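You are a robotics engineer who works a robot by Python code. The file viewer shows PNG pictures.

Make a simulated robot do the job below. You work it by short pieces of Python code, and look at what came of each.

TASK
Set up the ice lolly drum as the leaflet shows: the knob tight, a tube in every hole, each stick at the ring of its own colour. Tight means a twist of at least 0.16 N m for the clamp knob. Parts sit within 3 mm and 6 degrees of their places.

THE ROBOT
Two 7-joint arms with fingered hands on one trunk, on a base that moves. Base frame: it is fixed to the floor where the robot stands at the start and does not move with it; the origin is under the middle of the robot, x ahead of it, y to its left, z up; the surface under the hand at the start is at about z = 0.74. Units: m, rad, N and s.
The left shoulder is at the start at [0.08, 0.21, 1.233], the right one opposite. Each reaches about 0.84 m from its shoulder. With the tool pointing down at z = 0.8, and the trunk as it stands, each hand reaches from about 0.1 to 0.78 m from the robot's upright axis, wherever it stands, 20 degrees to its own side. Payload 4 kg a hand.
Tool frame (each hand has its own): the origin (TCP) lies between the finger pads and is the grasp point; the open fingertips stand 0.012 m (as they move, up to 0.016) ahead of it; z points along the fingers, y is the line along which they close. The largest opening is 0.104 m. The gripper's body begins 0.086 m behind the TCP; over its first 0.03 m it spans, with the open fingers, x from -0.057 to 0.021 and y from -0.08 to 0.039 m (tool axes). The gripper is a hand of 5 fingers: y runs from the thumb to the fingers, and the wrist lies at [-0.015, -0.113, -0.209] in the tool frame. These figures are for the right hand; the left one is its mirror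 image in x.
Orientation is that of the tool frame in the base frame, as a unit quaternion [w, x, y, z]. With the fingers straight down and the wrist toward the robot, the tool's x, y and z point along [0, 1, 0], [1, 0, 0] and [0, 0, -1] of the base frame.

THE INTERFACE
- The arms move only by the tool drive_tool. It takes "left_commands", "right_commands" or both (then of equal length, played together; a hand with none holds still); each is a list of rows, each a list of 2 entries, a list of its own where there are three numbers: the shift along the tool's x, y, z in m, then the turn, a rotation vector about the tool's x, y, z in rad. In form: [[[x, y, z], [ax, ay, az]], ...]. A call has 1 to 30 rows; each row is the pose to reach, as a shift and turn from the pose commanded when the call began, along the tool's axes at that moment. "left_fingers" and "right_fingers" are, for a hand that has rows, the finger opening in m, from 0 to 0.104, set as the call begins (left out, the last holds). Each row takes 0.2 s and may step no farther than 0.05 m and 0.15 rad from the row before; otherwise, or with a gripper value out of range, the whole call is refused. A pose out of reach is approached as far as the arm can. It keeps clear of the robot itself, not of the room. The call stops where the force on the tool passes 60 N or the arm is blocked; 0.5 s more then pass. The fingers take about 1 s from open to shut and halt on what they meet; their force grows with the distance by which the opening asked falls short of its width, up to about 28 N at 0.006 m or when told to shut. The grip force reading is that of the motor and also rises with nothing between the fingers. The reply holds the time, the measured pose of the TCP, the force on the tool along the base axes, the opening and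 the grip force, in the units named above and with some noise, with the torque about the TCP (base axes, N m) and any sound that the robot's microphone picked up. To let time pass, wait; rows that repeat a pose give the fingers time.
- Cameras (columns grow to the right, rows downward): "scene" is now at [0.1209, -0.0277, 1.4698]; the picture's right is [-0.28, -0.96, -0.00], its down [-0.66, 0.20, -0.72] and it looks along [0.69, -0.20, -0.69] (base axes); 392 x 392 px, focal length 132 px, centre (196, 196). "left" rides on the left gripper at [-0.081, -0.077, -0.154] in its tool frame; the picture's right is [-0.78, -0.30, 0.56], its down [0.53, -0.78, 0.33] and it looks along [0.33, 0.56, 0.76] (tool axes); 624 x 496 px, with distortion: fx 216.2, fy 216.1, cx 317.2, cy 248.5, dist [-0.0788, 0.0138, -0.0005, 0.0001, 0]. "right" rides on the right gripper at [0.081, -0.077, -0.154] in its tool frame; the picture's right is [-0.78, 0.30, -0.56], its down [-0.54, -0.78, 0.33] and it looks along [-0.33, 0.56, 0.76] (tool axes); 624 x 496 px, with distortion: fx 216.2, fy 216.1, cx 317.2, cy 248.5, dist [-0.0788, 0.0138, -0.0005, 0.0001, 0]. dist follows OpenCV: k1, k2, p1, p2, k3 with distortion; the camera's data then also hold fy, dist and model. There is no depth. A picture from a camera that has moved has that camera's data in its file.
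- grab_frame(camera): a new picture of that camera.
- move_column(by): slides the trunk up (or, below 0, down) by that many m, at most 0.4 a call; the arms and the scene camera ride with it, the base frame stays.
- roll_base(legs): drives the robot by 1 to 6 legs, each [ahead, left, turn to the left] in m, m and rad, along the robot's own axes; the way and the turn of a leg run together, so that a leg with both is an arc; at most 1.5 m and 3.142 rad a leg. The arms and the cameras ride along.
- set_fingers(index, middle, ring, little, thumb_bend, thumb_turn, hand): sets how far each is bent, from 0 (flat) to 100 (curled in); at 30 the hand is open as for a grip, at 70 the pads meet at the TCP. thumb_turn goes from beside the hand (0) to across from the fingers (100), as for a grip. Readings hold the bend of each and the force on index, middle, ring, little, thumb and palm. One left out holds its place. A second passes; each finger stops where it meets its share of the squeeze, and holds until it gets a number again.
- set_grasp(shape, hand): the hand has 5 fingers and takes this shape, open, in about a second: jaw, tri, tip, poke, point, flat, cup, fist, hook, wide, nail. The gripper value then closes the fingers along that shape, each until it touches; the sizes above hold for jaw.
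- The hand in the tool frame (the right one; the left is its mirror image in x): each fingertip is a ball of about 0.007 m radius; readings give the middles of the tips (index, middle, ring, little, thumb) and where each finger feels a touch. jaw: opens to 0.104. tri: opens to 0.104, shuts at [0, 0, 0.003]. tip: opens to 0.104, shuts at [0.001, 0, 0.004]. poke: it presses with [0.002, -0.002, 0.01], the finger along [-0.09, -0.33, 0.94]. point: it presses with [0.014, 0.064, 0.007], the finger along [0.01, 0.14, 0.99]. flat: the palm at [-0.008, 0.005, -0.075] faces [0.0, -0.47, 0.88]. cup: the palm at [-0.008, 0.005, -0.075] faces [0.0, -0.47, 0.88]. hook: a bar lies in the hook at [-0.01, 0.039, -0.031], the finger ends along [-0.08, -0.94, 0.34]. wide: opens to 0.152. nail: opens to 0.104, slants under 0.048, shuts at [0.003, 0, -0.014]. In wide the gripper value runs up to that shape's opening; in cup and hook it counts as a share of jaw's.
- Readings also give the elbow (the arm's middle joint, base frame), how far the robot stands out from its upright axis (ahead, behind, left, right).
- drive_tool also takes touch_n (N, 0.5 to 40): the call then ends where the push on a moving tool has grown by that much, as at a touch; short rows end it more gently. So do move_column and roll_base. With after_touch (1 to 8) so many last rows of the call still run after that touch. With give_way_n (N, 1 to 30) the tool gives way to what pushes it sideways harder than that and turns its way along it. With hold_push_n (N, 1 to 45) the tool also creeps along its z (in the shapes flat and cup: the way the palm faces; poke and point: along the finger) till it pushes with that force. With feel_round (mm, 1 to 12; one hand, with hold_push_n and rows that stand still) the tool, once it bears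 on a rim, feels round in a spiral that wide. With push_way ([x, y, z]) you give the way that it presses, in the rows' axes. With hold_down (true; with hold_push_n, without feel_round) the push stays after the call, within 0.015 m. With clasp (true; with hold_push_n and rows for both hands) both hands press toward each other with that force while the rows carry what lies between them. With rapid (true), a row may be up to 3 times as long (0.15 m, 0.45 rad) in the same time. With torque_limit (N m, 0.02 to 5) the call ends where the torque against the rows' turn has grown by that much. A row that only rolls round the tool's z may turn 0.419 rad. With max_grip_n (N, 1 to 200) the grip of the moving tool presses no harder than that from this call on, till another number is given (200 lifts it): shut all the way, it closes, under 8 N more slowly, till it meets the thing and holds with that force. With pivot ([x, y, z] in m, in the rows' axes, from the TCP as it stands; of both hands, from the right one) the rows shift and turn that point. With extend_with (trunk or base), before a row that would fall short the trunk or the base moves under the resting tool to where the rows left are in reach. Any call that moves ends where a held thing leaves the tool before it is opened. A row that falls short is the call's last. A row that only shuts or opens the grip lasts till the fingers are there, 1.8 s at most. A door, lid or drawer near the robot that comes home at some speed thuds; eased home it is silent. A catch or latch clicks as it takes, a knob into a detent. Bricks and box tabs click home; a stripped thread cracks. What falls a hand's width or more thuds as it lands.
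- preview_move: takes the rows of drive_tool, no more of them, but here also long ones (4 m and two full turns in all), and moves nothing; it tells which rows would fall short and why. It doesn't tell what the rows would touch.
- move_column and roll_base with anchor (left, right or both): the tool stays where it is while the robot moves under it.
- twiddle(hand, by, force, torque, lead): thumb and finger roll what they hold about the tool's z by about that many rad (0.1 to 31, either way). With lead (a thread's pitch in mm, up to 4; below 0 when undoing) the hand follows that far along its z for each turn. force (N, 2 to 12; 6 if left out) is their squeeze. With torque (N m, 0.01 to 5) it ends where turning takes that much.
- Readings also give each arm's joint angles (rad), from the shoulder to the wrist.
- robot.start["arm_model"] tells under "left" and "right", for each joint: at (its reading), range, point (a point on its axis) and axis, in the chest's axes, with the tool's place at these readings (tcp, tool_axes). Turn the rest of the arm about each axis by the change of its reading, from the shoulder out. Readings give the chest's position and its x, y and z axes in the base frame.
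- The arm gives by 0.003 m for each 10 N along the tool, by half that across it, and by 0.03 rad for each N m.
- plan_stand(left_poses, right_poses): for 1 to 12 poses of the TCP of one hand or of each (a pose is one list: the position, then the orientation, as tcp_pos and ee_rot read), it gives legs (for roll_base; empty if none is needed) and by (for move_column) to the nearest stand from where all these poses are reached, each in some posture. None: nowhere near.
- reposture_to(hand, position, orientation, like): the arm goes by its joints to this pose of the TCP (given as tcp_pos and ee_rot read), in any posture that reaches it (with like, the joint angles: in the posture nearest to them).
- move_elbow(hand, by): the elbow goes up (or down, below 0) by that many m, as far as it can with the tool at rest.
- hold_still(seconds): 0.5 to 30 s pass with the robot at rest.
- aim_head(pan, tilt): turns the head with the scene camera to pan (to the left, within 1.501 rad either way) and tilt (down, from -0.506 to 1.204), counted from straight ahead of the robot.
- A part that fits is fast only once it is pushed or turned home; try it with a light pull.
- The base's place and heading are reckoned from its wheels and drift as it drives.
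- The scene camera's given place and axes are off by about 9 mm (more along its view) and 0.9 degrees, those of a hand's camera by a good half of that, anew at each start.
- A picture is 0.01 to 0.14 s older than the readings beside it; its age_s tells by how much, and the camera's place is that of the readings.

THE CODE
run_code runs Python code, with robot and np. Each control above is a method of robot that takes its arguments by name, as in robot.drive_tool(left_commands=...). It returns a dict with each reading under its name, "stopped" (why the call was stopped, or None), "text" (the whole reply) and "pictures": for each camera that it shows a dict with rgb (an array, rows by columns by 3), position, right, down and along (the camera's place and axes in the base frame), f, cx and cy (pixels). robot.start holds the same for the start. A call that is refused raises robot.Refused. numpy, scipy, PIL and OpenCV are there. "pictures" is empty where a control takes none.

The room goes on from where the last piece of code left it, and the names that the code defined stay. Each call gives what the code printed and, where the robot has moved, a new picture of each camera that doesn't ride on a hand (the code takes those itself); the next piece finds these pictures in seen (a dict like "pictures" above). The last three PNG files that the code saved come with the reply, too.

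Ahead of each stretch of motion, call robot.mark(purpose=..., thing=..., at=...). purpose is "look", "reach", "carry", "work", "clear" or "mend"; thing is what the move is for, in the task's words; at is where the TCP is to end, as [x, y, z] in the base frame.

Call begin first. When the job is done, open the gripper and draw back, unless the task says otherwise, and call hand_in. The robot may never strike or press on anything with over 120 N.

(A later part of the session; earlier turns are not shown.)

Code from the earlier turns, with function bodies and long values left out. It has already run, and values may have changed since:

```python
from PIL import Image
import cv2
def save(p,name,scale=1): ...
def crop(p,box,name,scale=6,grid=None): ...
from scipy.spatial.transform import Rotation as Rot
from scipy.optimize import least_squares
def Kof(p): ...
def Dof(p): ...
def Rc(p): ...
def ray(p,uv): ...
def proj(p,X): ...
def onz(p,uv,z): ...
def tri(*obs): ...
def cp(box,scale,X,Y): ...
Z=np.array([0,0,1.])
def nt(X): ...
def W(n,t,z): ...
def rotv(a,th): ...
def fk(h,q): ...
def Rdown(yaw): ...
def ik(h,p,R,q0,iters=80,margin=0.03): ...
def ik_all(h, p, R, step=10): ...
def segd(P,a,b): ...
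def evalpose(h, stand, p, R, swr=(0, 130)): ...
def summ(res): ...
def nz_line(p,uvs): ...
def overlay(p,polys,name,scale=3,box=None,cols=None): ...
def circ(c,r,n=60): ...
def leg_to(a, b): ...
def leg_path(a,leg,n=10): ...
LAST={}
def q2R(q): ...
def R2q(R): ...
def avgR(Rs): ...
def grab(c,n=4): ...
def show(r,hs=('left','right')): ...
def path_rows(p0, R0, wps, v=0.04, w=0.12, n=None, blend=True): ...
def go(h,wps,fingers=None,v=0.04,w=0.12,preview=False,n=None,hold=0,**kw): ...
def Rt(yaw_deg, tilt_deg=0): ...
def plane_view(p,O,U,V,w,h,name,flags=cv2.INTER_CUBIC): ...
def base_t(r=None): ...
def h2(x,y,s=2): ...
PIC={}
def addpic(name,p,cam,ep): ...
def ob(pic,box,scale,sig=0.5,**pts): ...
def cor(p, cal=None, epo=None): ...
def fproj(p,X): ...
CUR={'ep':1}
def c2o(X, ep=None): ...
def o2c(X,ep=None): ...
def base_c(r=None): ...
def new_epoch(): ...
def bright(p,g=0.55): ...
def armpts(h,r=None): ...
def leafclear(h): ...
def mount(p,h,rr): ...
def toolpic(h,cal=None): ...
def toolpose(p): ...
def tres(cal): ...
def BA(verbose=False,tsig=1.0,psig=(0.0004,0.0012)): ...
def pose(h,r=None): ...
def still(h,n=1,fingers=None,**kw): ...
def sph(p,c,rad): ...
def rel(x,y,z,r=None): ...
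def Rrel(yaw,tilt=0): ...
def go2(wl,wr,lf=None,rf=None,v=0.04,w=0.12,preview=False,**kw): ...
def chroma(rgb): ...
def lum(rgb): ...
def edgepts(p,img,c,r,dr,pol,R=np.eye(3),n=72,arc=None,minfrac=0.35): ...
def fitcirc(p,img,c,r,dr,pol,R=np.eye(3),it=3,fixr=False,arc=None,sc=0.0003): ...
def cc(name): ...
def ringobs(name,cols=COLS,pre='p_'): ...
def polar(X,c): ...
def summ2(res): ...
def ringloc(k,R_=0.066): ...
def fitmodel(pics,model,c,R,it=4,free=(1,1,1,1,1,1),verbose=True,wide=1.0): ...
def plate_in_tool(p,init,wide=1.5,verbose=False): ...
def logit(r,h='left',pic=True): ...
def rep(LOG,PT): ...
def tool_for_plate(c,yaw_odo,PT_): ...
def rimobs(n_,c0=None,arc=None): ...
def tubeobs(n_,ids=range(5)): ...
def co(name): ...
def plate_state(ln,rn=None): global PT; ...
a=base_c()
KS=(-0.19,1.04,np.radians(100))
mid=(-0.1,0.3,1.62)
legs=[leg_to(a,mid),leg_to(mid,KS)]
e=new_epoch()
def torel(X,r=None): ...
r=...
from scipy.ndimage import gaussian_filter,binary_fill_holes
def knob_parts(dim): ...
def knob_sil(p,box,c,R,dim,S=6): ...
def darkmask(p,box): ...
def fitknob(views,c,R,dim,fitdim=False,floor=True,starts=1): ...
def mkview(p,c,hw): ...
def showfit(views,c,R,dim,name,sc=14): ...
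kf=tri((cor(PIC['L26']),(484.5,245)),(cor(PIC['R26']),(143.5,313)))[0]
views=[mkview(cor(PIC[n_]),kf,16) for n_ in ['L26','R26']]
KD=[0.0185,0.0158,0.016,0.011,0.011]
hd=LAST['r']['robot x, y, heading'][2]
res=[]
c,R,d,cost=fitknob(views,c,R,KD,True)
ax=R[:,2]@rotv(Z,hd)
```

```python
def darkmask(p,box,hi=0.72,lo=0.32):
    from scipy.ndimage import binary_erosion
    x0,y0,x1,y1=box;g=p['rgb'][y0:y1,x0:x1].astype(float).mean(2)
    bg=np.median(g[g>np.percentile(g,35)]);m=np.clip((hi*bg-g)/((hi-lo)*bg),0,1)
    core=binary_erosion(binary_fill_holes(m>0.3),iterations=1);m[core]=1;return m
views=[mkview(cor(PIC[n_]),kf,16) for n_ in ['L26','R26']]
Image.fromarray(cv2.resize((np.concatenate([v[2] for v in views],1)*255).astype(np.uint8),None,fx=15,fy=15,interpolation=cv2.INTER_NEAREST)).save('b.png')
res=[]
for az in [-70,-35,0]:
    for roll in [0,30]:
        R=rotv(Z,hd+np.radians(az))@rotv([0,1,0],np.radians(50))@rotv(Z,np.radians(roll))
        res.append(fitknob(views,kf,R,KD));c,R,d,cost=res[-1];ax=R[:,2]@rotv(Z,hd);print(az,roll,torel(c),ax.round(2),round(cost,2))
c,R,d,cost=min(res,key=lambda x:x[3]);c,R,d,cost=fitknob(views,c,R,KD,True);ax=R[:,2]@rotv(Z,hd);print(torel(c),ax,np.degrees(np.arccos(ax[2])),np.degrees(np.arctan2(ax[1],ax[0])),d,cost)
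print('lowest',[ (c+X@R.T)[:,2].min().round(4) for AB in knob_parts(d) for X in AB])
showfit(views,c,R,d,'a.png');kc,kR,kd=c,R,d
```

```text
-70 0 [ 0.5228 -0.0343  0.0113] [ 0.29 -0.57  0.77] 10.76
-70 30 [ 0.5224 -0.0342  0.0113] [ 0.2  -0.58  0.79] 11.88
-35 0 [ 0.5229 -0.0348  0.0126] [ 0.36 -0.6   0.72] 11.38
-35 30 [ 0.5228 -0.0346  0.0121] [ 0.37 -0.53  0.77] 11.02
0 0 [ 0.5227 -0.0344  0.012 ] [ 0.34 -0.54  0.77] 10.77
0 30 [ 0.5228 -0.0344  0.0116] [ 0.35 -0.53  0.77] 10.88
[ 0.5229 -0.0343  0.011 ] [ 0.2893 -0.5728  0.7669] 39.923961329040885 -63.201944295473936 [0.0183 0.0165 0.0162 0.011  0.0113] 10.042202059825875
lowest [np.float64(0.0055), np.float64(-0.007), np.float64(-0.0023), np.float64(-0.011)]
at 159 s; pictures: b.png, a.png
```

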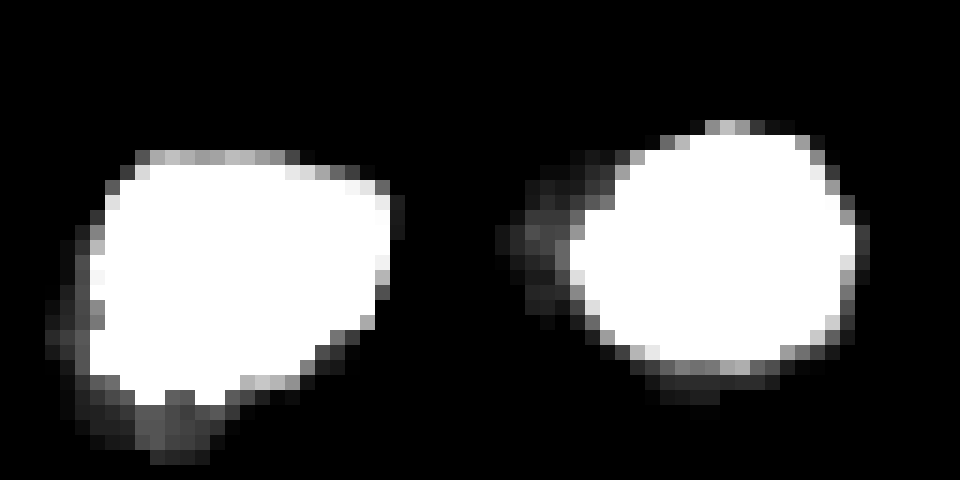

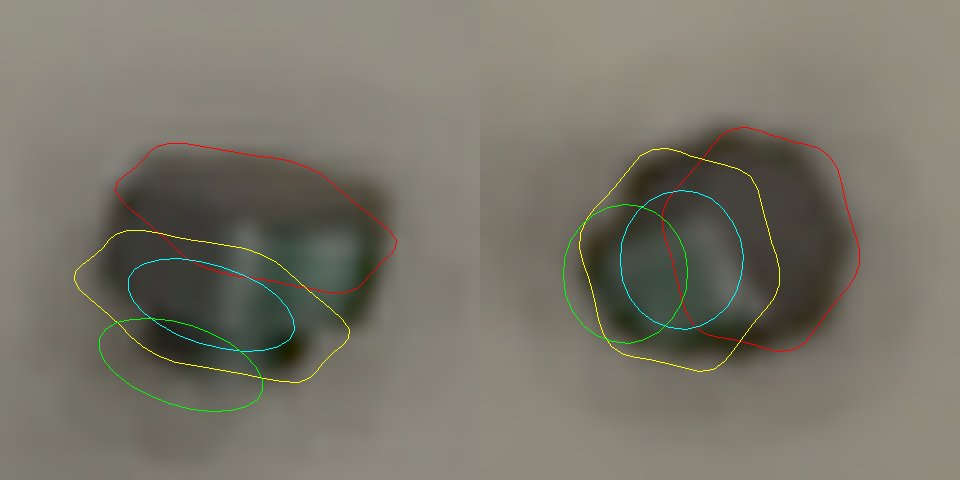

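```python
pl_,pr_=cor(PIC['L26']),cor(PIC['R26'])
top,e1=tri((pl_,cp((454,214),14,445,388)),(pr_,cp((114,282),14,468,425)))
nk,e2=tri((pl_,cp((454,214),14,420,538)),(pr_,cp((114,282),14,335,475)))
ax=(top-nk);print(torel(top),e1,torel(nk),e2,np.linalg.norm(ax));ax/=np.linalg.norm(ax);a_=ax@rotv(Z,hd);print(a_,np.degrees(np.arccos(a_[2])),np.degrees(np.arctan2(a_[1],a_[0])))
ims=[]
for az,tl in [(-35,50),(-25,60),(-15,65)]:
    R=rotv(Z,hd+np.radians(az))@rotv([0,1,0],np.radians(tl))@rotv(Z,np.radians(30))
    showfit(views,top-0.008*R[:,2],R,[0.018,0.0155,0.016,0.0105,0.010],'t.png');ims.append(np.array(Image.open('t.png')))
Image.fromarray(np.concatenate(ims,0)).save('a.png')
```

```text
[ 0.5263 -0.0396  0.0221] [array([0.2, 0.3]), array([ 0.2, -0.3])] [ 0.5129 -0.026   0.0083] [array([-0.1, -0.1]), array([-0.1,  0.1])] 0.023519337437556107
[ 0.5702 -0.5749  0.5868] 54.067450075469104 -45.23602743877459
at 159 s; pictures: t.png, a.png
```

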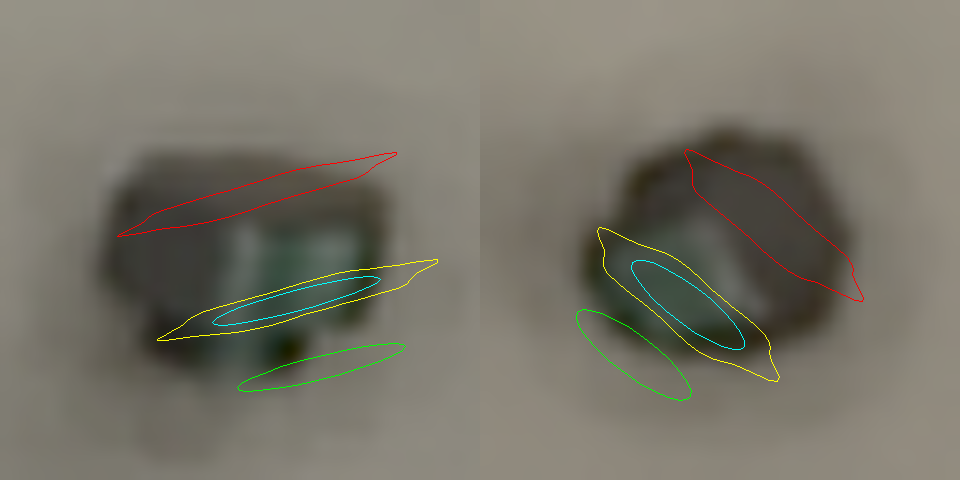

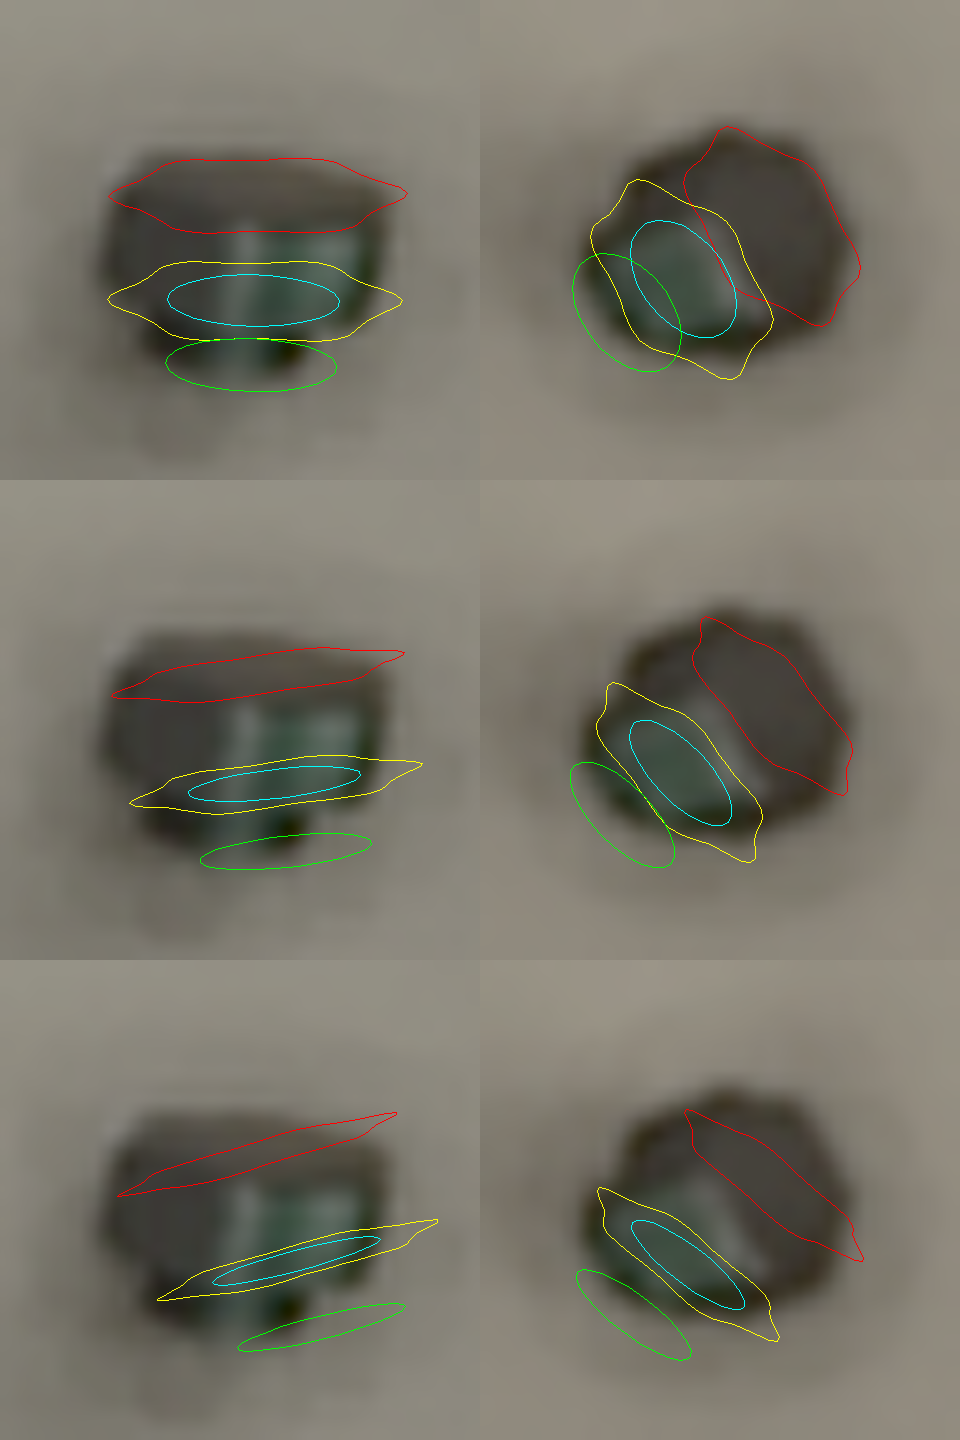

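```python
def Rknob(az,tl,h,side):
    # tool with -z along an axis of azimuth az, tilt tl; side=+1: y is 90 deg left of az
    ax=np.array([np.cos(az)*np.sin(tl),np.sin(az)*np.sin(tl),np.cos(tl)]);y=np.array([np.cos(az+side*np.pi/2),np.sin(az+side*np.pi/2),0]);z=-ax
    return np.array([np.cross(y,z),y,z]).T
for h,tl in [('left',50),('right',35)]:
  for dlt in [0,20,45,70]:
    for xy in ([(0.40,0.25),(0.42,0.12),(0.35,0.35)] if h=='left' else [(0.42,-0.05),(0.42,-0.15)]):
        R=Rknob(np.radians(-45-dlt),np.radians(tl),h,1)
        s=[x for x in ik_all(h,np.array([*xy,0.018-0.66]),R) if x[1][5]<0 and -10<=x[0]<=70 and x[1][1]>-0.5]
        print(h,dlt,xy,[(int(sw),round(mg,2)) for sw,q,mg in s if sw%20==0],(np.array([*xy,0.018])+R@([0.015 if h=='left' else -0.015,-0.113,-0.209])).round(2))
```

```text
left 0 (0.4, 0.25) [] [0.43 0.06 0.16]
left 0 (0.42, 0.12) [] [ 0.45 -0.07  0.16]
left 0 (0.35, 0.35) [(0, np.float64(0.35)), (20, np.float64(0.35)), (40, np.float64(0.35)), (60, np.float64(0.35))] [0.38 0.16 0.16]
left 20 (0.4, 0.25) [(0, np.float64(0.23)), (20, np.float64(0.23)), (40, np.float64(0.23)), (60, np.float64(0.23))] [0.36 0.07 0.16]
left 20 (0.42, 0.12) [] [ 0.38 -0.06  0.16]
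left 20 (0.35, 0.35) [(0, np.float64(0.66)), (20, np.float64(0.66)), (40, np.float64(0.66)), (60, np.float64(0.65))] [0.31 0.17 0.16]
left 45 (0.4, 0.25) [(0, np.float64(0.67)), (20, np.float64(0.67)), (40, np.float64(0.67)), (60, np.float64(0.67))] [0.29 0.1  0.16]
left 45 (0.42, 0.12) [(0, np.float64(0.05)), (20, np.float64(0.05)), (40, np.float64(0.05)), (60, np.float64(0.05))] [ 0.31 -0.03  0.16]
left 45 (0.35, 0.35) [(0, np.float64(0.88)), (20, np.float64(0.88)), (40, np.float64(0.39)), (40, np.float64(0.18)), (60, np.float64(0.05)), (60, np.float64(0.18))] [0.24 0.2  0.16]
left 70 (0.4, 0.25) [(0, np.float64(0.87)), (20, np.float64(0.61)), (40, np.float64(0.11)), (40, np.float64(0.22)), (60, np.float64(0.21))] [0.23 0.16 0.16]
left 70 (0.42, 0.12) [(0, np.float64(0.61)), (20, np.float64(0.61)), (40, np.float64(0.61)), (60, np.float64(0.61))] [0.25 0.03 0.16]
left 70 (0.35, 0.35) [(20, np.float64(0.28)), (40, np.float64(0.8)), (60, np.float64(0.73))] [0.18 0.26 0.16]
right 0 (0.42, -0.05) [(0, np.float64(0.06)), (20, np.float64(0.06)), (40, np.float64(0.06)), (60, np.float64(0.06))] [ 0.43 -0.22  0.18]
right 0 (0.42, -0.15) [] [ 0.43 -0.32  0.18]
right 20 (0.42, -0.05) [(0, np.float64(0.54)), (20, np.float64(0.54)), (40, np.float64(0.54)), (60, np.float64(0.54))] [ 0.37 -0.22  0.18]
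right 20 (0.42, -0.15) [(0, np.float64(0.44)), (20, np.float64(0.44)), (40, np.float64(0.44)), (60, np.float64(0.44))] [ 0.37 -0.32  0.18]
right 45 (0.42, -0.05) [(0, np.float64(0.8)), (20, np.float64(0.76)), (40, np.float64(0.58)), (60, np.float64(0.35))] [ 0.31 -0.18  0.18]
right 45 (0.42, -0.15) [(0, np.float64(0.77)), (20, np.float64(0.05)), (20, np.float64(0.54)), (40, np.float64(0.09)), (40, np.float64(0.5)), (60, np.float64(0.5))] [ 0.31 -0.28  0.18]
right 70 (0.42, -0.05) [(0, np.float64(0.48)), (20, np.float64(0.08)), (20, np.float64(0.38)), (40, np.float64(0.23)), (60, np.float64(0.08))] [ 0.26 -0.12  0.18]
right 70 (0.42, -0.15) [(0, np.float64(0.92)), (20, np.float64(0.71))] [ 0.26 -0.22  0.18]
at 159 s; pictures: none, as the robot has not moved
```

```python
dl=np.radians(25);xy=np.array([0.41,-0.06]);kc=top-0.008*ax;kr=torel(kc);print(kr)
nb=kr[:2]-rotv(Z,dl)[:2,:2]@xy;lg=leg_to((0,0,0),(nb[0],nb[1],dl));print(lg)
R=Rknob(np.radians(-45)-dl,np.radians(40),'right',1)
print([(int(sw),round(mg,2),fk('right',q)[2][3].round(2).tolist()) for sw,q,mg in ik_all('right',np.array([*xy,0.018-0.6735]),R) if q[5]<0 and sw in(0,30,60) and q[1]>0])
robot.mark(purpose='mend',thing='the clamp knob',at=kc.tolist())
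r=show(robot.roll_base(legs=[lg]),());e=new_epoch()
az=hd+np.radians(-45);Rg=Rknob(az,np.radians(40),'right',1)
wps=[(kc-0.16*Rg[:,2]+[0,0,0.06],Rknob(az-0.1,np.radians(28),'right',1)),(kc-0.06*Rg[:,2],Rg)]
go('right',wps,preview=True)
```

```text
[ 0.5218 -0.035   0.0174]
[0.08928161378103756, -0.1786378638879694, 0.4363323129985824]
[(0, np.float64(0.41), [0.14, -0.21, -0.29]), (30, np.float64(0.41), [0.15, -0.26, -0.29]), (60, np.float64(0.41), [0.17, -0.29, -0.27])]
t 161.1 stopped None base [0.69, 0.9878, 1.474] chest z 0.6732
14 every row is in reach
right fingertips at the last pose, as now bent (base frame): [[0.813, 1.425, 0.061], [0.86, 1.401, 0.094], [0.879, 1.402, 0.091], [0.891, 1.404, 0.088], [0.83, 1.363, 0.062]]
at 161 s; pictures: scene
```

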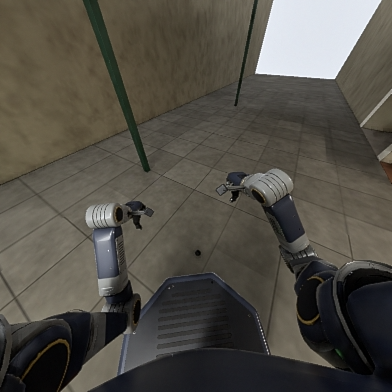

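```python
addpic('R27',grab('right',8),'right',CUR['ep'])
r=go('right',wps,fingers=0.056)
for n_,c_ in [('L28','left'),('R28','right')]: addpic(n_,grab(c_,8),c_,CUR['ep'])
BX={}
def kcrop(n_,f_,hw,sc,c=None,g=0.45):
    u=proj(cor(PIC[n_]),kc if c is None else c).astype(int);BX[n_]=(max(u[0]-hw,0),max(u[1]-hw,0));crop(bright(PIC[n_],g),(*BX[n_],u[0]+hw,u[1]+hw),f_,sc,10);print(n_,BX[n_],sc)
kcrop('L28','a.png',25,16);kcrop('R28','b.png',50,10);kcrop('R27','c.png',25,16)
```

```text
t 164.4 stopped None base [0.6902, 0.9878, 1.474] chest z 0.6734
  right tcp [0.8224 1.3963 0.0639] nt [-0.1919  1.6091  0.0639] yaw_t 142.2 z-axis [-0.621 -0.163 -0.767] F [-0.3, -0.3, 0.1] M [-0.02, 0.01, 0.01] w 0.0553 g 0.1
     q [0.799, 0.278, -1.011, 0.745, 1.525, -0.817, -0.965] elbow nt [0.13  1.448 0.381] ff [0.0, 0.0, 0.1, 0.1, 0.0, 0.0]
  * right joints allow a turn about the tool's z of : [2.443, -0.524]
L28 (np.int64(511), np.int64(260)) 16
R28 (np.int64(235), np.int64(248)) 10
R27 (np.int64(91), np.int64(339)) 16
at 164 s; pictures: scene, a.png, b.png, c.png
```

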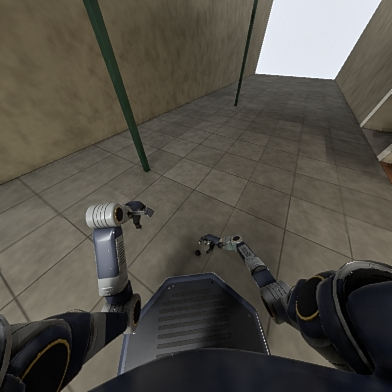

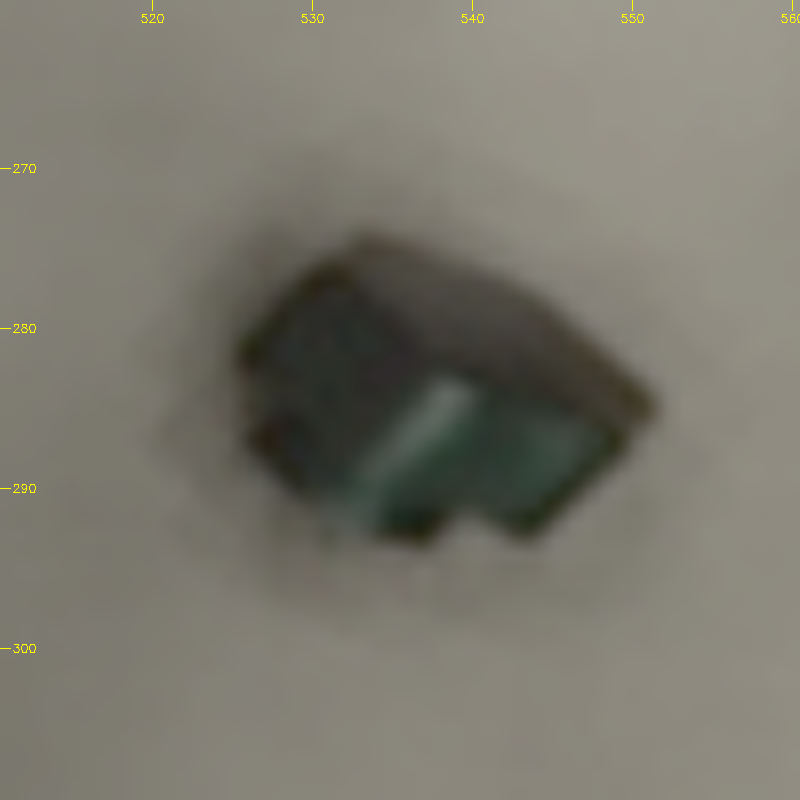

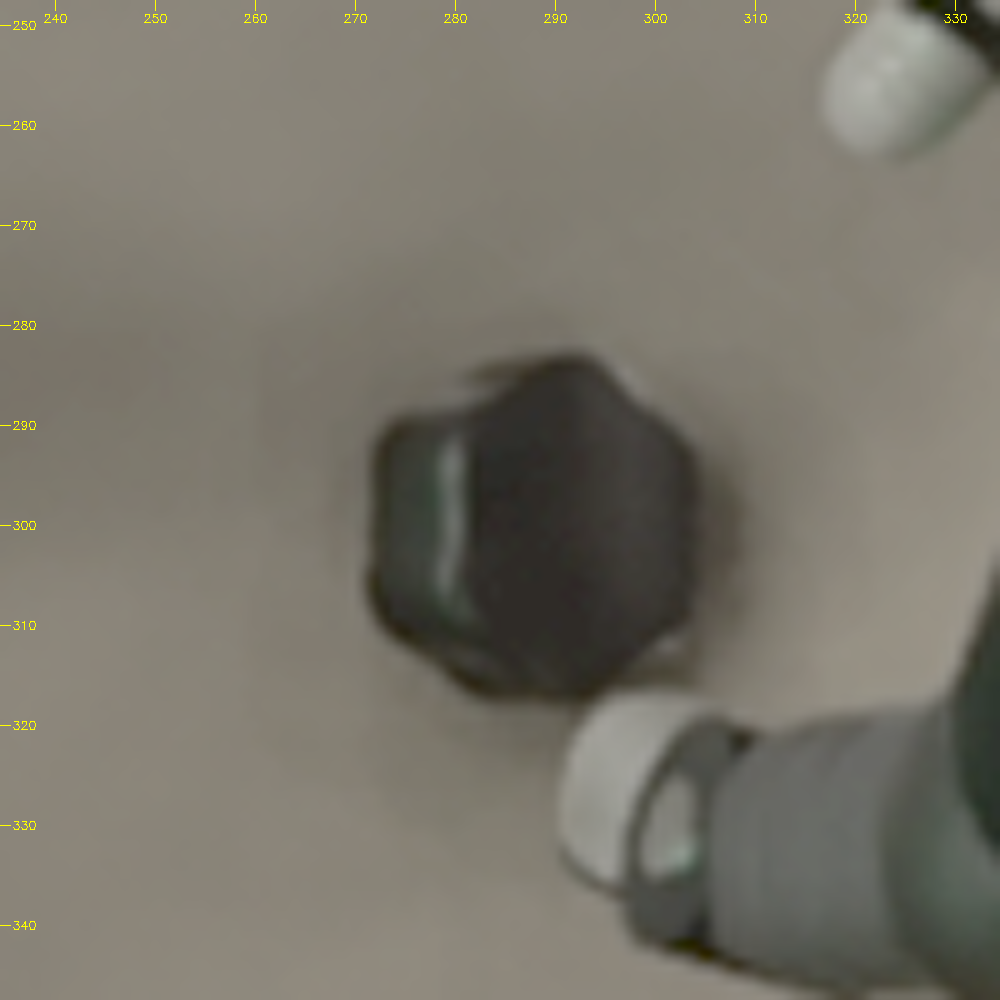

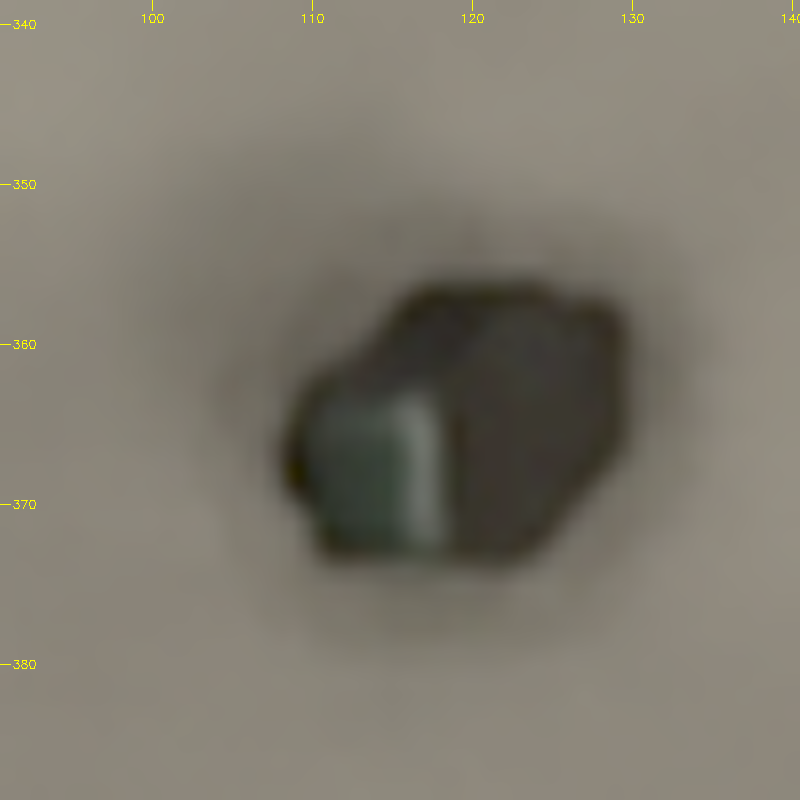

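```python
def corner(k,low,rc,h): a=np.radians(60*'ABCDEF'.index(k))*-1;return np.array([rc*np.cos(a),rc*np.sin(a),-h if low else 0])
def fitcorners(obs,top,R,rc=0.0178,h=0.016,wd=0.0005):
    def f(x):
        R2=Rot.from_rotvec(x[3:6]).as_matrix()@R;r=[]
        for p,k,uv in obs: r.append((fproj(p,(top+x[:3]+R2@corner(k[0],len(k)>1,rc+x[6],h+x[7]))[None])[0]-uv)/0.5)
        return np.concatenate(r+[x[6:8]/wd])
    s=least_squares(f,np.zeros(8),x_scale=[.001]*3+[.05]*3+[.001]*2,loss='soft_l1');x=s.x
    print('rms px',np.sqrt((s.fun**2).mean())*0.5,'rc,h',rc+x[6],h+x[7]);return top+x[:3],Rot.from_rotvec(x[3:6]).as_matrix()@R
def cobs(p,box,sc,**k): return [(p,n,np.array(cp(box,sc,*v))) for n,v in k.items()]
obs=cobs(cor(PIC['R28']),BX['R28'],10,A=(575,350),B=(697,455),C=(690,632),D=(580,703),E=(448,607),F=(452,425),Fl=(385,422),El=(368,585),Dl=(485,697))+cobs(cor(PIC['L28']),BX['L28'],16,F=(455,385),E=(615,435),A=(335,268),B=(370,235),C=(530,295),D=(658,410),Al=(240,352),El=(530,540))+cobs(cor(PIC['R27']),BX['R27'],16,F=(420,395),E=(430,555),A=(530,285),B=(620,305),C=(625,440),D=(520,560),El=(320,555),Al=(420,292))
tp,R=toolpose(PIC['R28'])
R0k=R@np.diag([-1,1,-1.])@rotv(Z,np.radians(120))
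ktop,kR=fitcorners(obs,top,R0k,wd=0.002);a_=kR[:,2]
print(ktop,'tilt',np.degrees(np.arccos(a_[2])),'az',np.degrees(np.arctan2(a_[1],a_[0])-hd),'in tool',(ktop-tp)@R,a_@R,kR[:,0]@R)
kc=ktop-0.008*a_;print('lowest',[ (kc+X@kR.T)[:,2].min().round(4) for AB in knob_parts([0.018,0.0155,0.016,0.0105,0.008]) for X in AB])
showfit([mkview(cor(PIC[n_]),kc,hw) for n_,hw in [('L28',20),('R28',30),('R27',20)]],kc,kR,[0.018,0.0155,0.016,0.0105,0.008],'a.png')
```

```text
rms px 0.8051066525847788 rc,h 0.018320688090853833 0.014728677717826648
[0.7966 1.3869 0.0226] tilt 53.91560370918036 az -47.63786731162367 in tool [-0.0047 -0.0014  0.0486] [-0.2415 -0.037  -0.9697] [ 0.4037  0.9049 -0.1351]
lowest [np.float64(0.008), np.float64(-0.0014), np.float64(0.0047), np.float64(-0.0001)]
at 164 s; pictures: a.png
```

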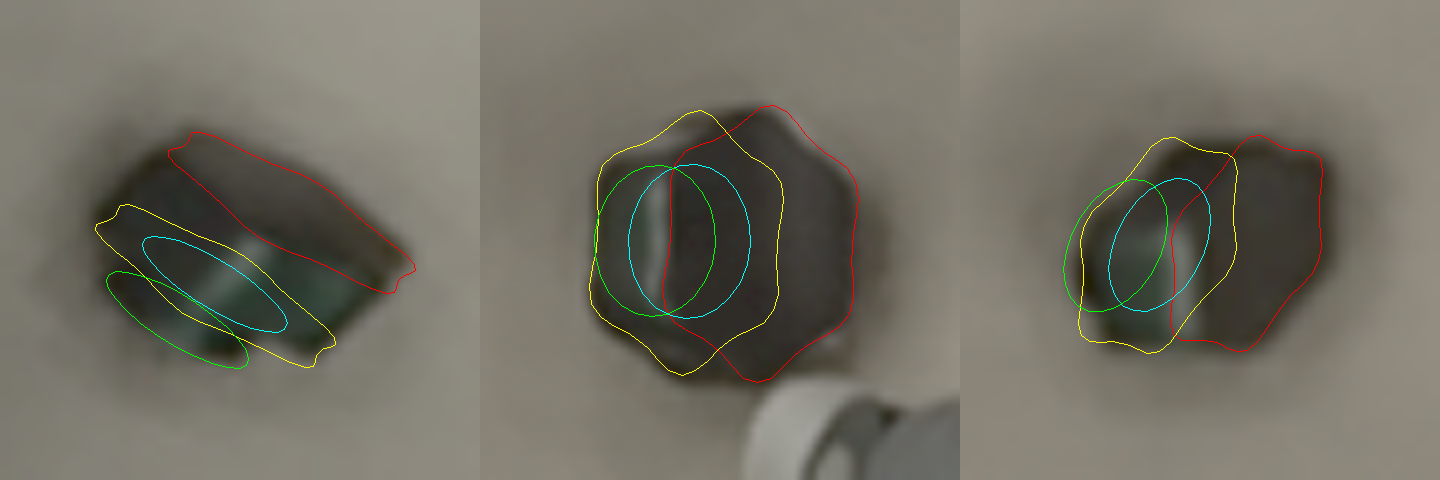

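```python
az=np.arctan2(a_[1],a_[0]);Rg=Rknob(az,np.radians(42),'right',1)
kc=ktop-0.008*a_;tg=kc-Rg@[0.0002,-0.0008,0.0035]
robot.mark(purpose='mend',thing='the clamp knob',at=tg.tolist())
r=go('right',[(tg-0.03*Rg[:,2],Rg),(tg,Rg)],v=0.015,fingers=0.052)
for n_,c_ in [('L29','left'),('R29','right')]: addpic(n_,grab(c_,6),c_,CUR['ep'])
tp,R=toolpose(PIC['R29']);print((kc-tp)@R,r['right_fingertips'])
showfit([mkview(cor(PIC[n_]),kc,hw) for n_,hw in [('L29',35),('R29',50)]],kc,kR,[0.018,0.0155,0.016,0.0105,0.008],'a.png')
kcrop('R29','b.png',50,10)
```

```text
t 166.8 stopped None base [0.6902, 0.9878, 1.474] chest z 0.6734
  right tcp [0.7922 1.386  0.022 ] nt [-0.2097  1.5826  0.022 ] yaw_t 139.4 z-axis [-0.657 -0.141 -0.741] F [-0.1, 1.2, 0.7] M [0.01, -0.01, -0.03] w 0.0514 g 0.0
     q [0.489, 0.305, -0.857, 0.469, 1.873, -0.728, -1.223] elbow nt [0.102 1.458 0.383] ff [0.0, 0.1, 0.0, 0.1, 0.0, 0.0]
  * right joints allow a turn about the tool's z of : [0.175, -0.175]
[ 0.0003 -0.0005  0.0043] [[0.0003, 0.0331, 0.0041], [-0.0093, -0.0036, -0.0473], [-0.0256, -0.0069, -0.0544], [-0.037, -0.0086, -0.0609], [-0.0003, -0.0346, 0.0034]]
R29 (np.int64(262), np.int64(239)) 10
at 167 s; pictures: scene, a.png, b.png
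```

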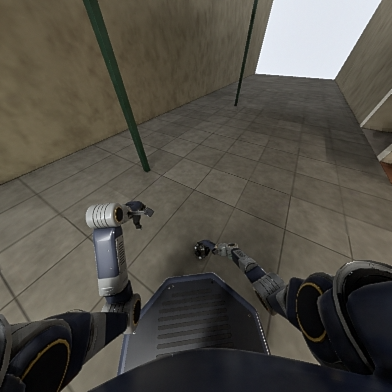

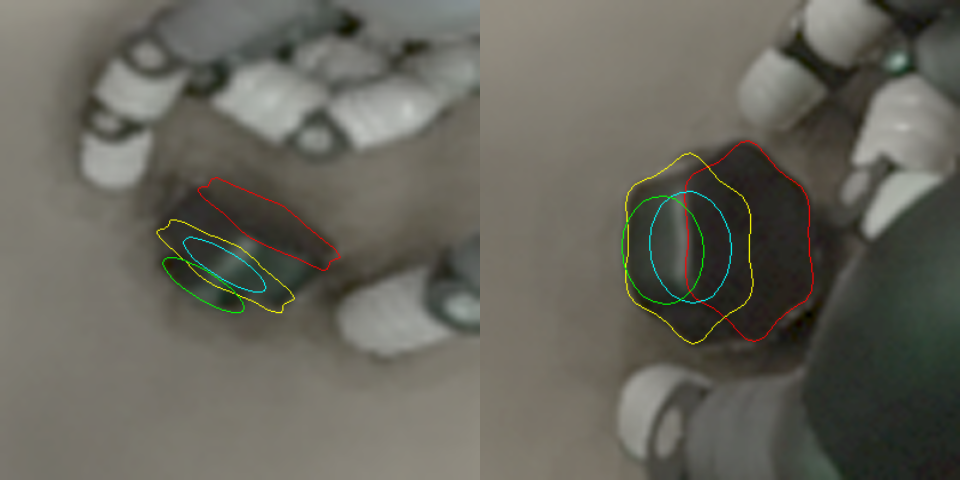

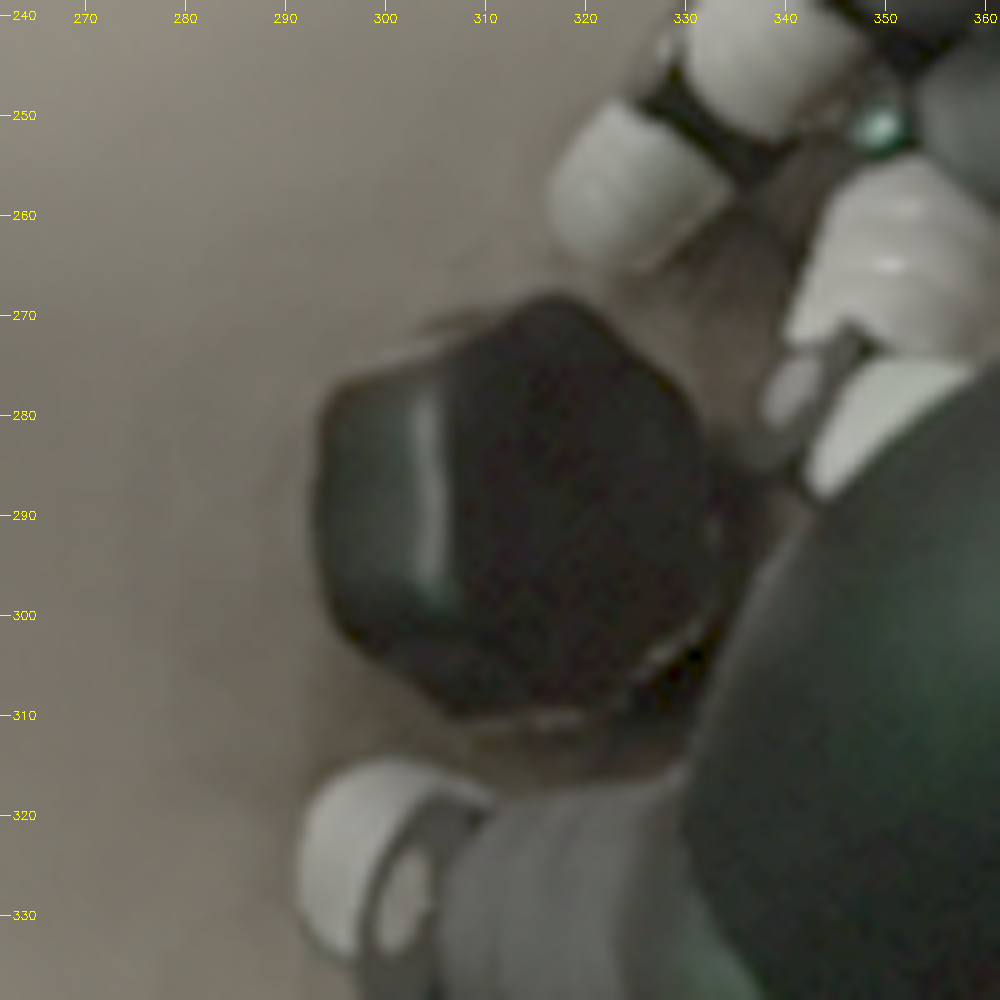

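```python
pr=robot.grab_frame(camera='right')['pictures']['right'];pr['cam']='right'
pl=robot.grab_frame(camera='left')['pictures']['left'];pl['cam']='left'
ps=robot.grab_frame(camera='scene')['pictures']['scene'];ps['cam']='scene'
u=proj(cor(pr),kc).astype(int);print(u)
crop(bright(pr,0.6),(u[0]-70,u[1]-60,u[0]+70,u[1]+60),'a.png',7,10)
u=proj(cor(pl),kc).astype(int);print(u)
crop(bright(pl,0.6),(u[0]-40,u[1]-40,u[0]+40,u[1]+40),'b.png',10,10)
print(LAST['r']['text'])
```

```text
[312 289]
[538 284]
t: 166.8
left_tcp_pos: [0.5412, 1.4565, 0.3915]
left_ee_rot: [-0.002, 0.05, 0.999, 0.0]
left_contact_force: [0.0, 0.0, -0.5]
left_moment: [-0.01, -0.01, 0.0]
left_gripper_width: 0.0599
left_gripper_force: 0.1
left_shape: tri
left_bend: [47.0, 47.0, 95.0, 96.0, 47.0, 100.0]
left_finger forces: [0.1, 0.0, 0.1, 0.1, 0.0, 0.0]
left_fingertips: [[-0.0093, 0.0369, 0.0048], [0.0081, 0.0374, 0.0039], [0.0253, -0.0068, -0.0556], [0.0359, -0.0083, -0.0618], [0.0, -0.0385, 0.0025]]
left_joint angles: [-0.014, 0.269, 0.021, 2.072, -0.002, -1.695, -0.012]
left_elbow: [0.4969, 1.1432, 0.3795]
right_tcp_pos: [0.7922, 1.386, 0.022]
right_ee_rot: [-0.358, -0.098, 0.928, -0.038]
right_contact_force: [-0.1, 1.2, 0.7]
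right_moment: [0.01, -0.01, -0.03]
right_gripper_width: 0.0514
right_gripper_force: 0.0
right_shape: tip
right_bend: [50.0, 93.0, 95.0, 96.0, 50.0, 100.0]
right_finger forces: [0.0, 0.1, 0.0, 0.1, 0.0, 0.0]
right_fingertips: [[0.0003, 0.0331, 0.0041], [-0.0093, -0.0036, -0.0473], [-0.0256, -0.0069, -0.0544], [-0.037, -0.0086, -0.0609], [-0.0003, -0.0346, 0.0034]]
right_joint angles: [0.489, 0.305, -0.857, 0.469, 1.873, -0.728, -1.223]
right_elbow: [0.9649, 1.0984, 0.3832]
right joints allow a turn about the tool's z of: [0.175, -0.175]
trunk travel left (down, up): [-0.049, 0.791]
robot x, y, heading: [0.6902, 0.9878, 1.474]
stands out: [0.525, 0.27, 0.275, 0.322]
chest position: [0.6922, 0.9845, 0.6734]
chest axes: [[0.0997, 0.995, -0.0019], [-0.995, 0.0997, 0.0001], [0.0003, 0.0019, 1.0]]
head pan, tilt: [-0.101, 0.852]
at 167 s; pictures: a.png, b.png
```

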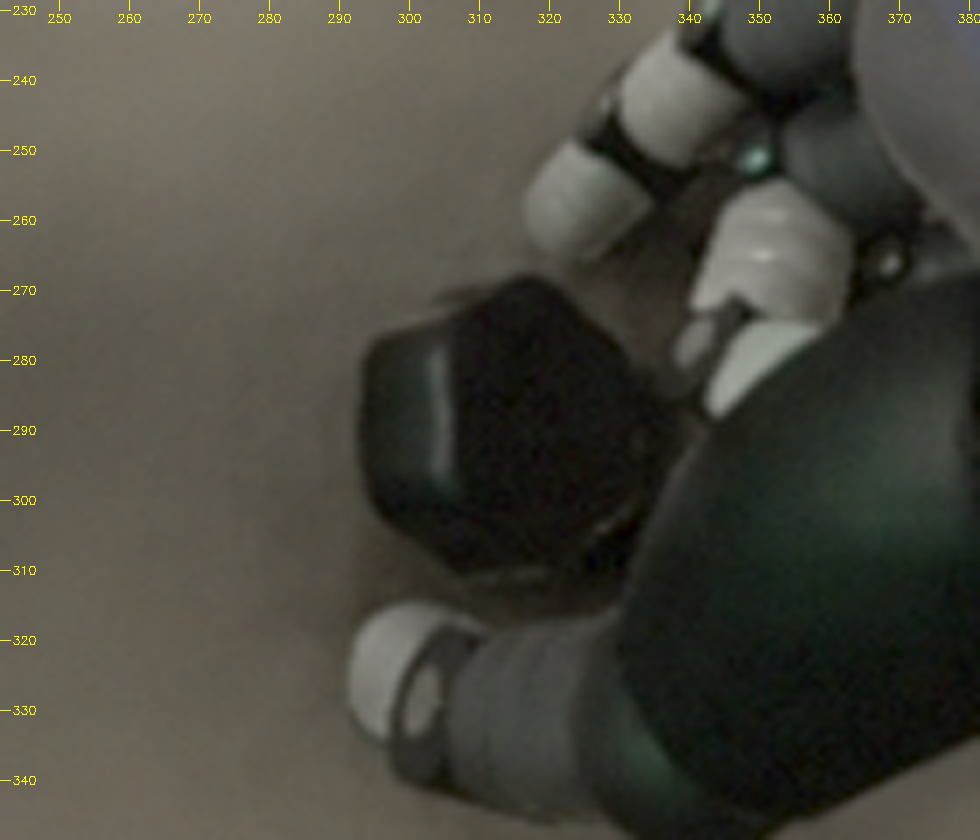

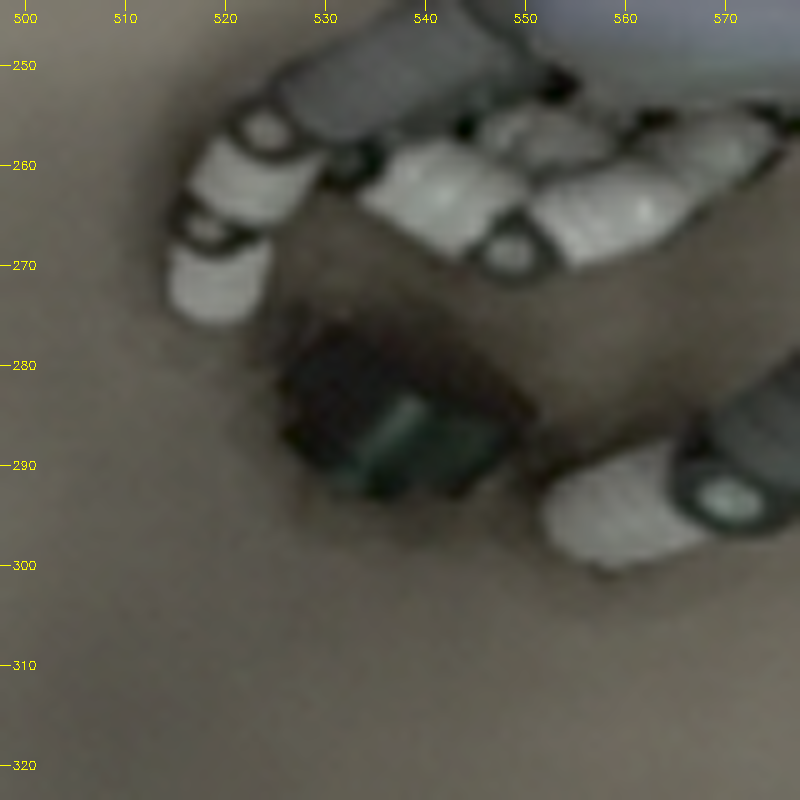

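```python
p0,R0=pose('right')
robot.mark(purpose='mend',thing='the fallen clamp knob',at=[float(v) for v in p0])
r=still('right',6,0.0,max_grip_n=6)
print(r['right_fingertips'])
addpic('R_fk1',grab('right',3),'right',CUR['ep']);addpic('L_fk1',grab('left',3),'left',CUR['ep'])
u=proj(cor(PIC['R_fk1']),kc).astype(int);print(u)
crop(bright(PIC['R_fk1'],0.6),(u[0]-70,u[1]-60,u[0]+70,u[1]+60),'a.png',7,10)
u=proj(cor(PIC['L_fk1']),kc).astype(int);print(u)
crop(bright(PIC['L_fk1'],0.6),(u[0]-40,u[1]-40,u[0]+40,u[1]+40),'b.png',10,10)
```

```text
t 169.1 stopped None base [0.6902, 0.9878, 1.474] chest z 0.6734
  right tcp [0.7922 1.3863 0.022 ] nt [-0.2099  1.5828  0.022 ] yaw_t 139.4 z-axis [-0.657 -0.141 -0.741] F [-0.5, 0.3, -0.6] M [0.0, 0.02, 0.0] w 0.0339 g 6.1
     q [0.487, 0.305, -0.857, 0.469, 1.873, -0.728, -1.222] elbow nt [0.102 1.458 0.383] ff [5.0, 0.0, 0.1, 0.1, 4.9, 0.1]
  * left_mean force : [0.07, 0.02, -0.01]
  * right_mean force : [-0.07, -0.01, -0.06]
  * right_touch : [[-0.0002, 0.018, 0.0031], None, None, None, [-0.0001, -0.0185, 0.0039]]
  * right joints allow a turn about the tool's z of : [0.175, -0.175]
[[-0.0007, 0.0224, 0.0028], [-0.0097, -0.0041, -0.0578], [-0.0244, -0.0062, -0.0651], [-0.0355, -0.0068, -0.0686], [-0.0001, -0.0243, 0.0032]]
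[312 289]
[538 284]
at 169 s; pictures: scene, a.png, b.png
```

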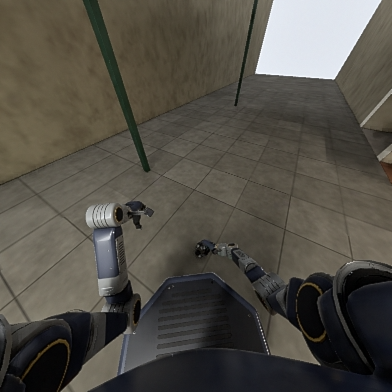

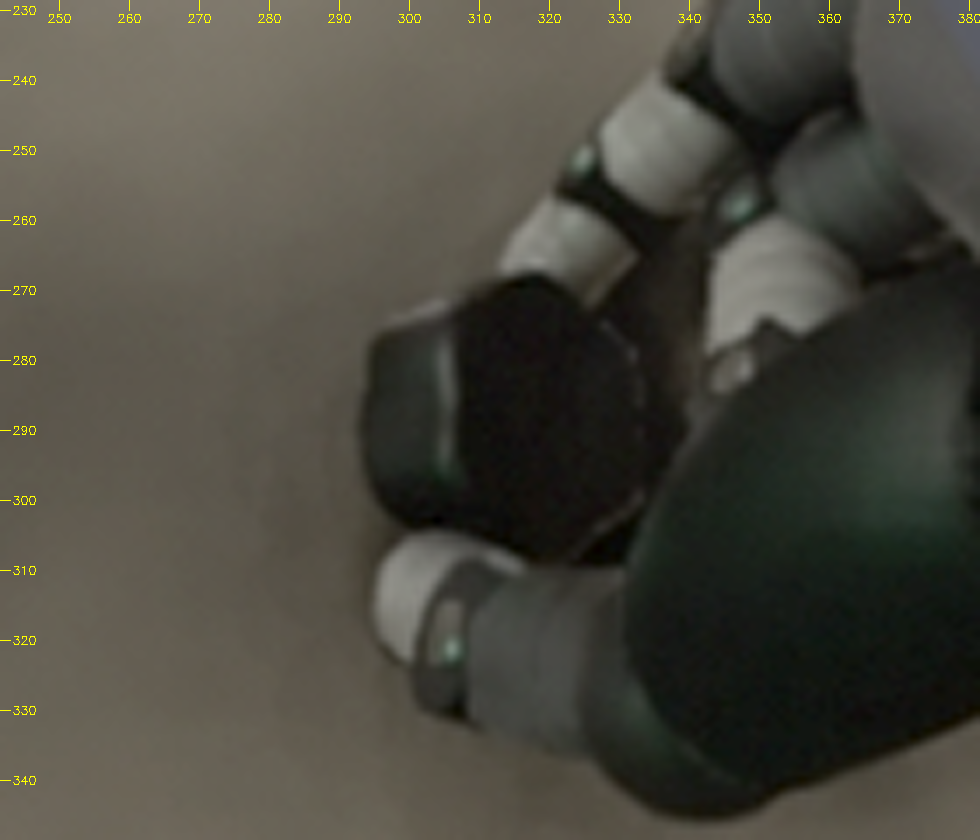

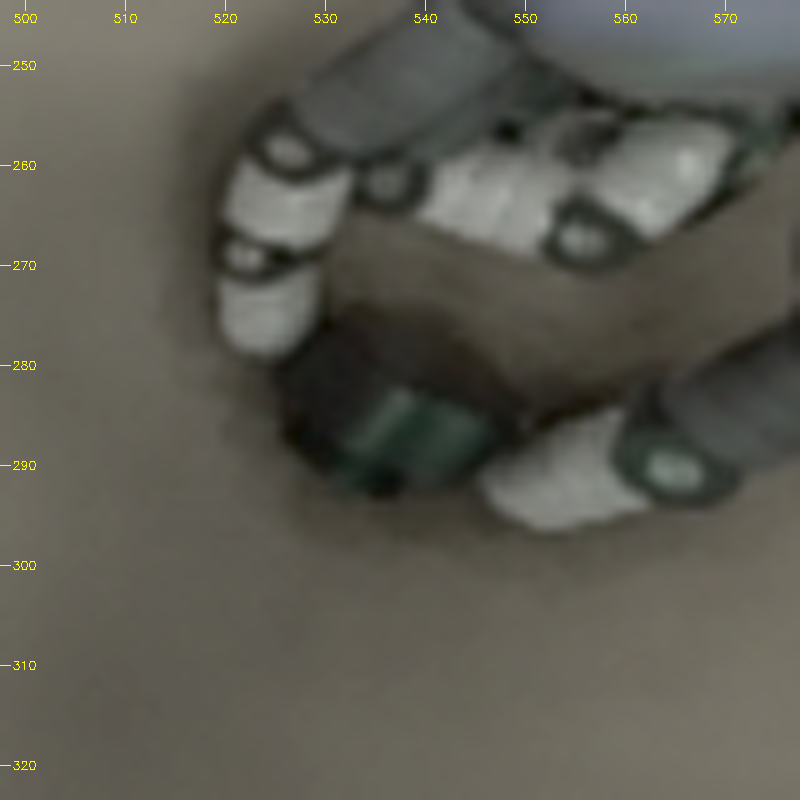

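```python
p0,R0=pose('right')
robot.mark(purpose='mend',thing='the fallen clamp knob',at=[float(v) for v in p0+[0,0,0.05]])
r=go('right',[(p0+[0,0,0.05],R0)],v=0.015)
print(r['right_fingertips'])
addpic('R_fk2',grab('right',4),'right',CUR['ep']);addpic('L_fk2',grab('left',4),'left',CUR['ep'])
p1,R1=pose('right')
u=proj(cor(PIC['R_fk2']),p1).astype(int);print(u)
crop(bright(PIC['R_fk2'],0.6),(u[0]-70,u[1]-60,u[0]+70,u[1]+60),'a.png',7,10)
u=proj(cor(PIC['L_fk2']),p1).astype(int);print(u)
crop(bright(PIC['L_fk2'],0.6),(u[0]-40,u[1]-40,u[0]+40,u[1]+40),'b.png',10,10)
```

```text
t 170.8 stopped None base [0.6902, 0.9878, 1.474] chest z 0.6735
  right tcp [0.7925 1.3849 0.0719] nt [-0.2088  1.5819  0.0719] yaw_t 139.2 z-axis [-0.657 -0.141 -0.741] F [0.1, 0.3, 0.6] M [-0.03, -0.01, -0.02] w 0.0339 g 5.9
     q [0.878, 0.178, -1.044, 0.848, 1.442, -0.789, -0.881] elbow nt [0.125 1.417 0.374] ff [5.0, 0.1, 0.0, 0.0, 5.0, 0.0]
  * right_touch : [[0.0003, 0.0176, 0.0045], None, None, None, [-0.0003, -0.0189, 0.0037]]
  * right joints allow a turn about the tool's z of : [2.443, -0.698]
[[-0.0007, 0.0224, 0.0028], [-0.0093, -0.0022, -0.0591], [-0.0256, -0.0055, -0.0658], [-0.0366, -0.0051, -0.071], [-0.0001, -0.0243, 0.0032]]
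[315 287]
[548 276]
at 171 s; pictures: scene, a.png, b.png
```

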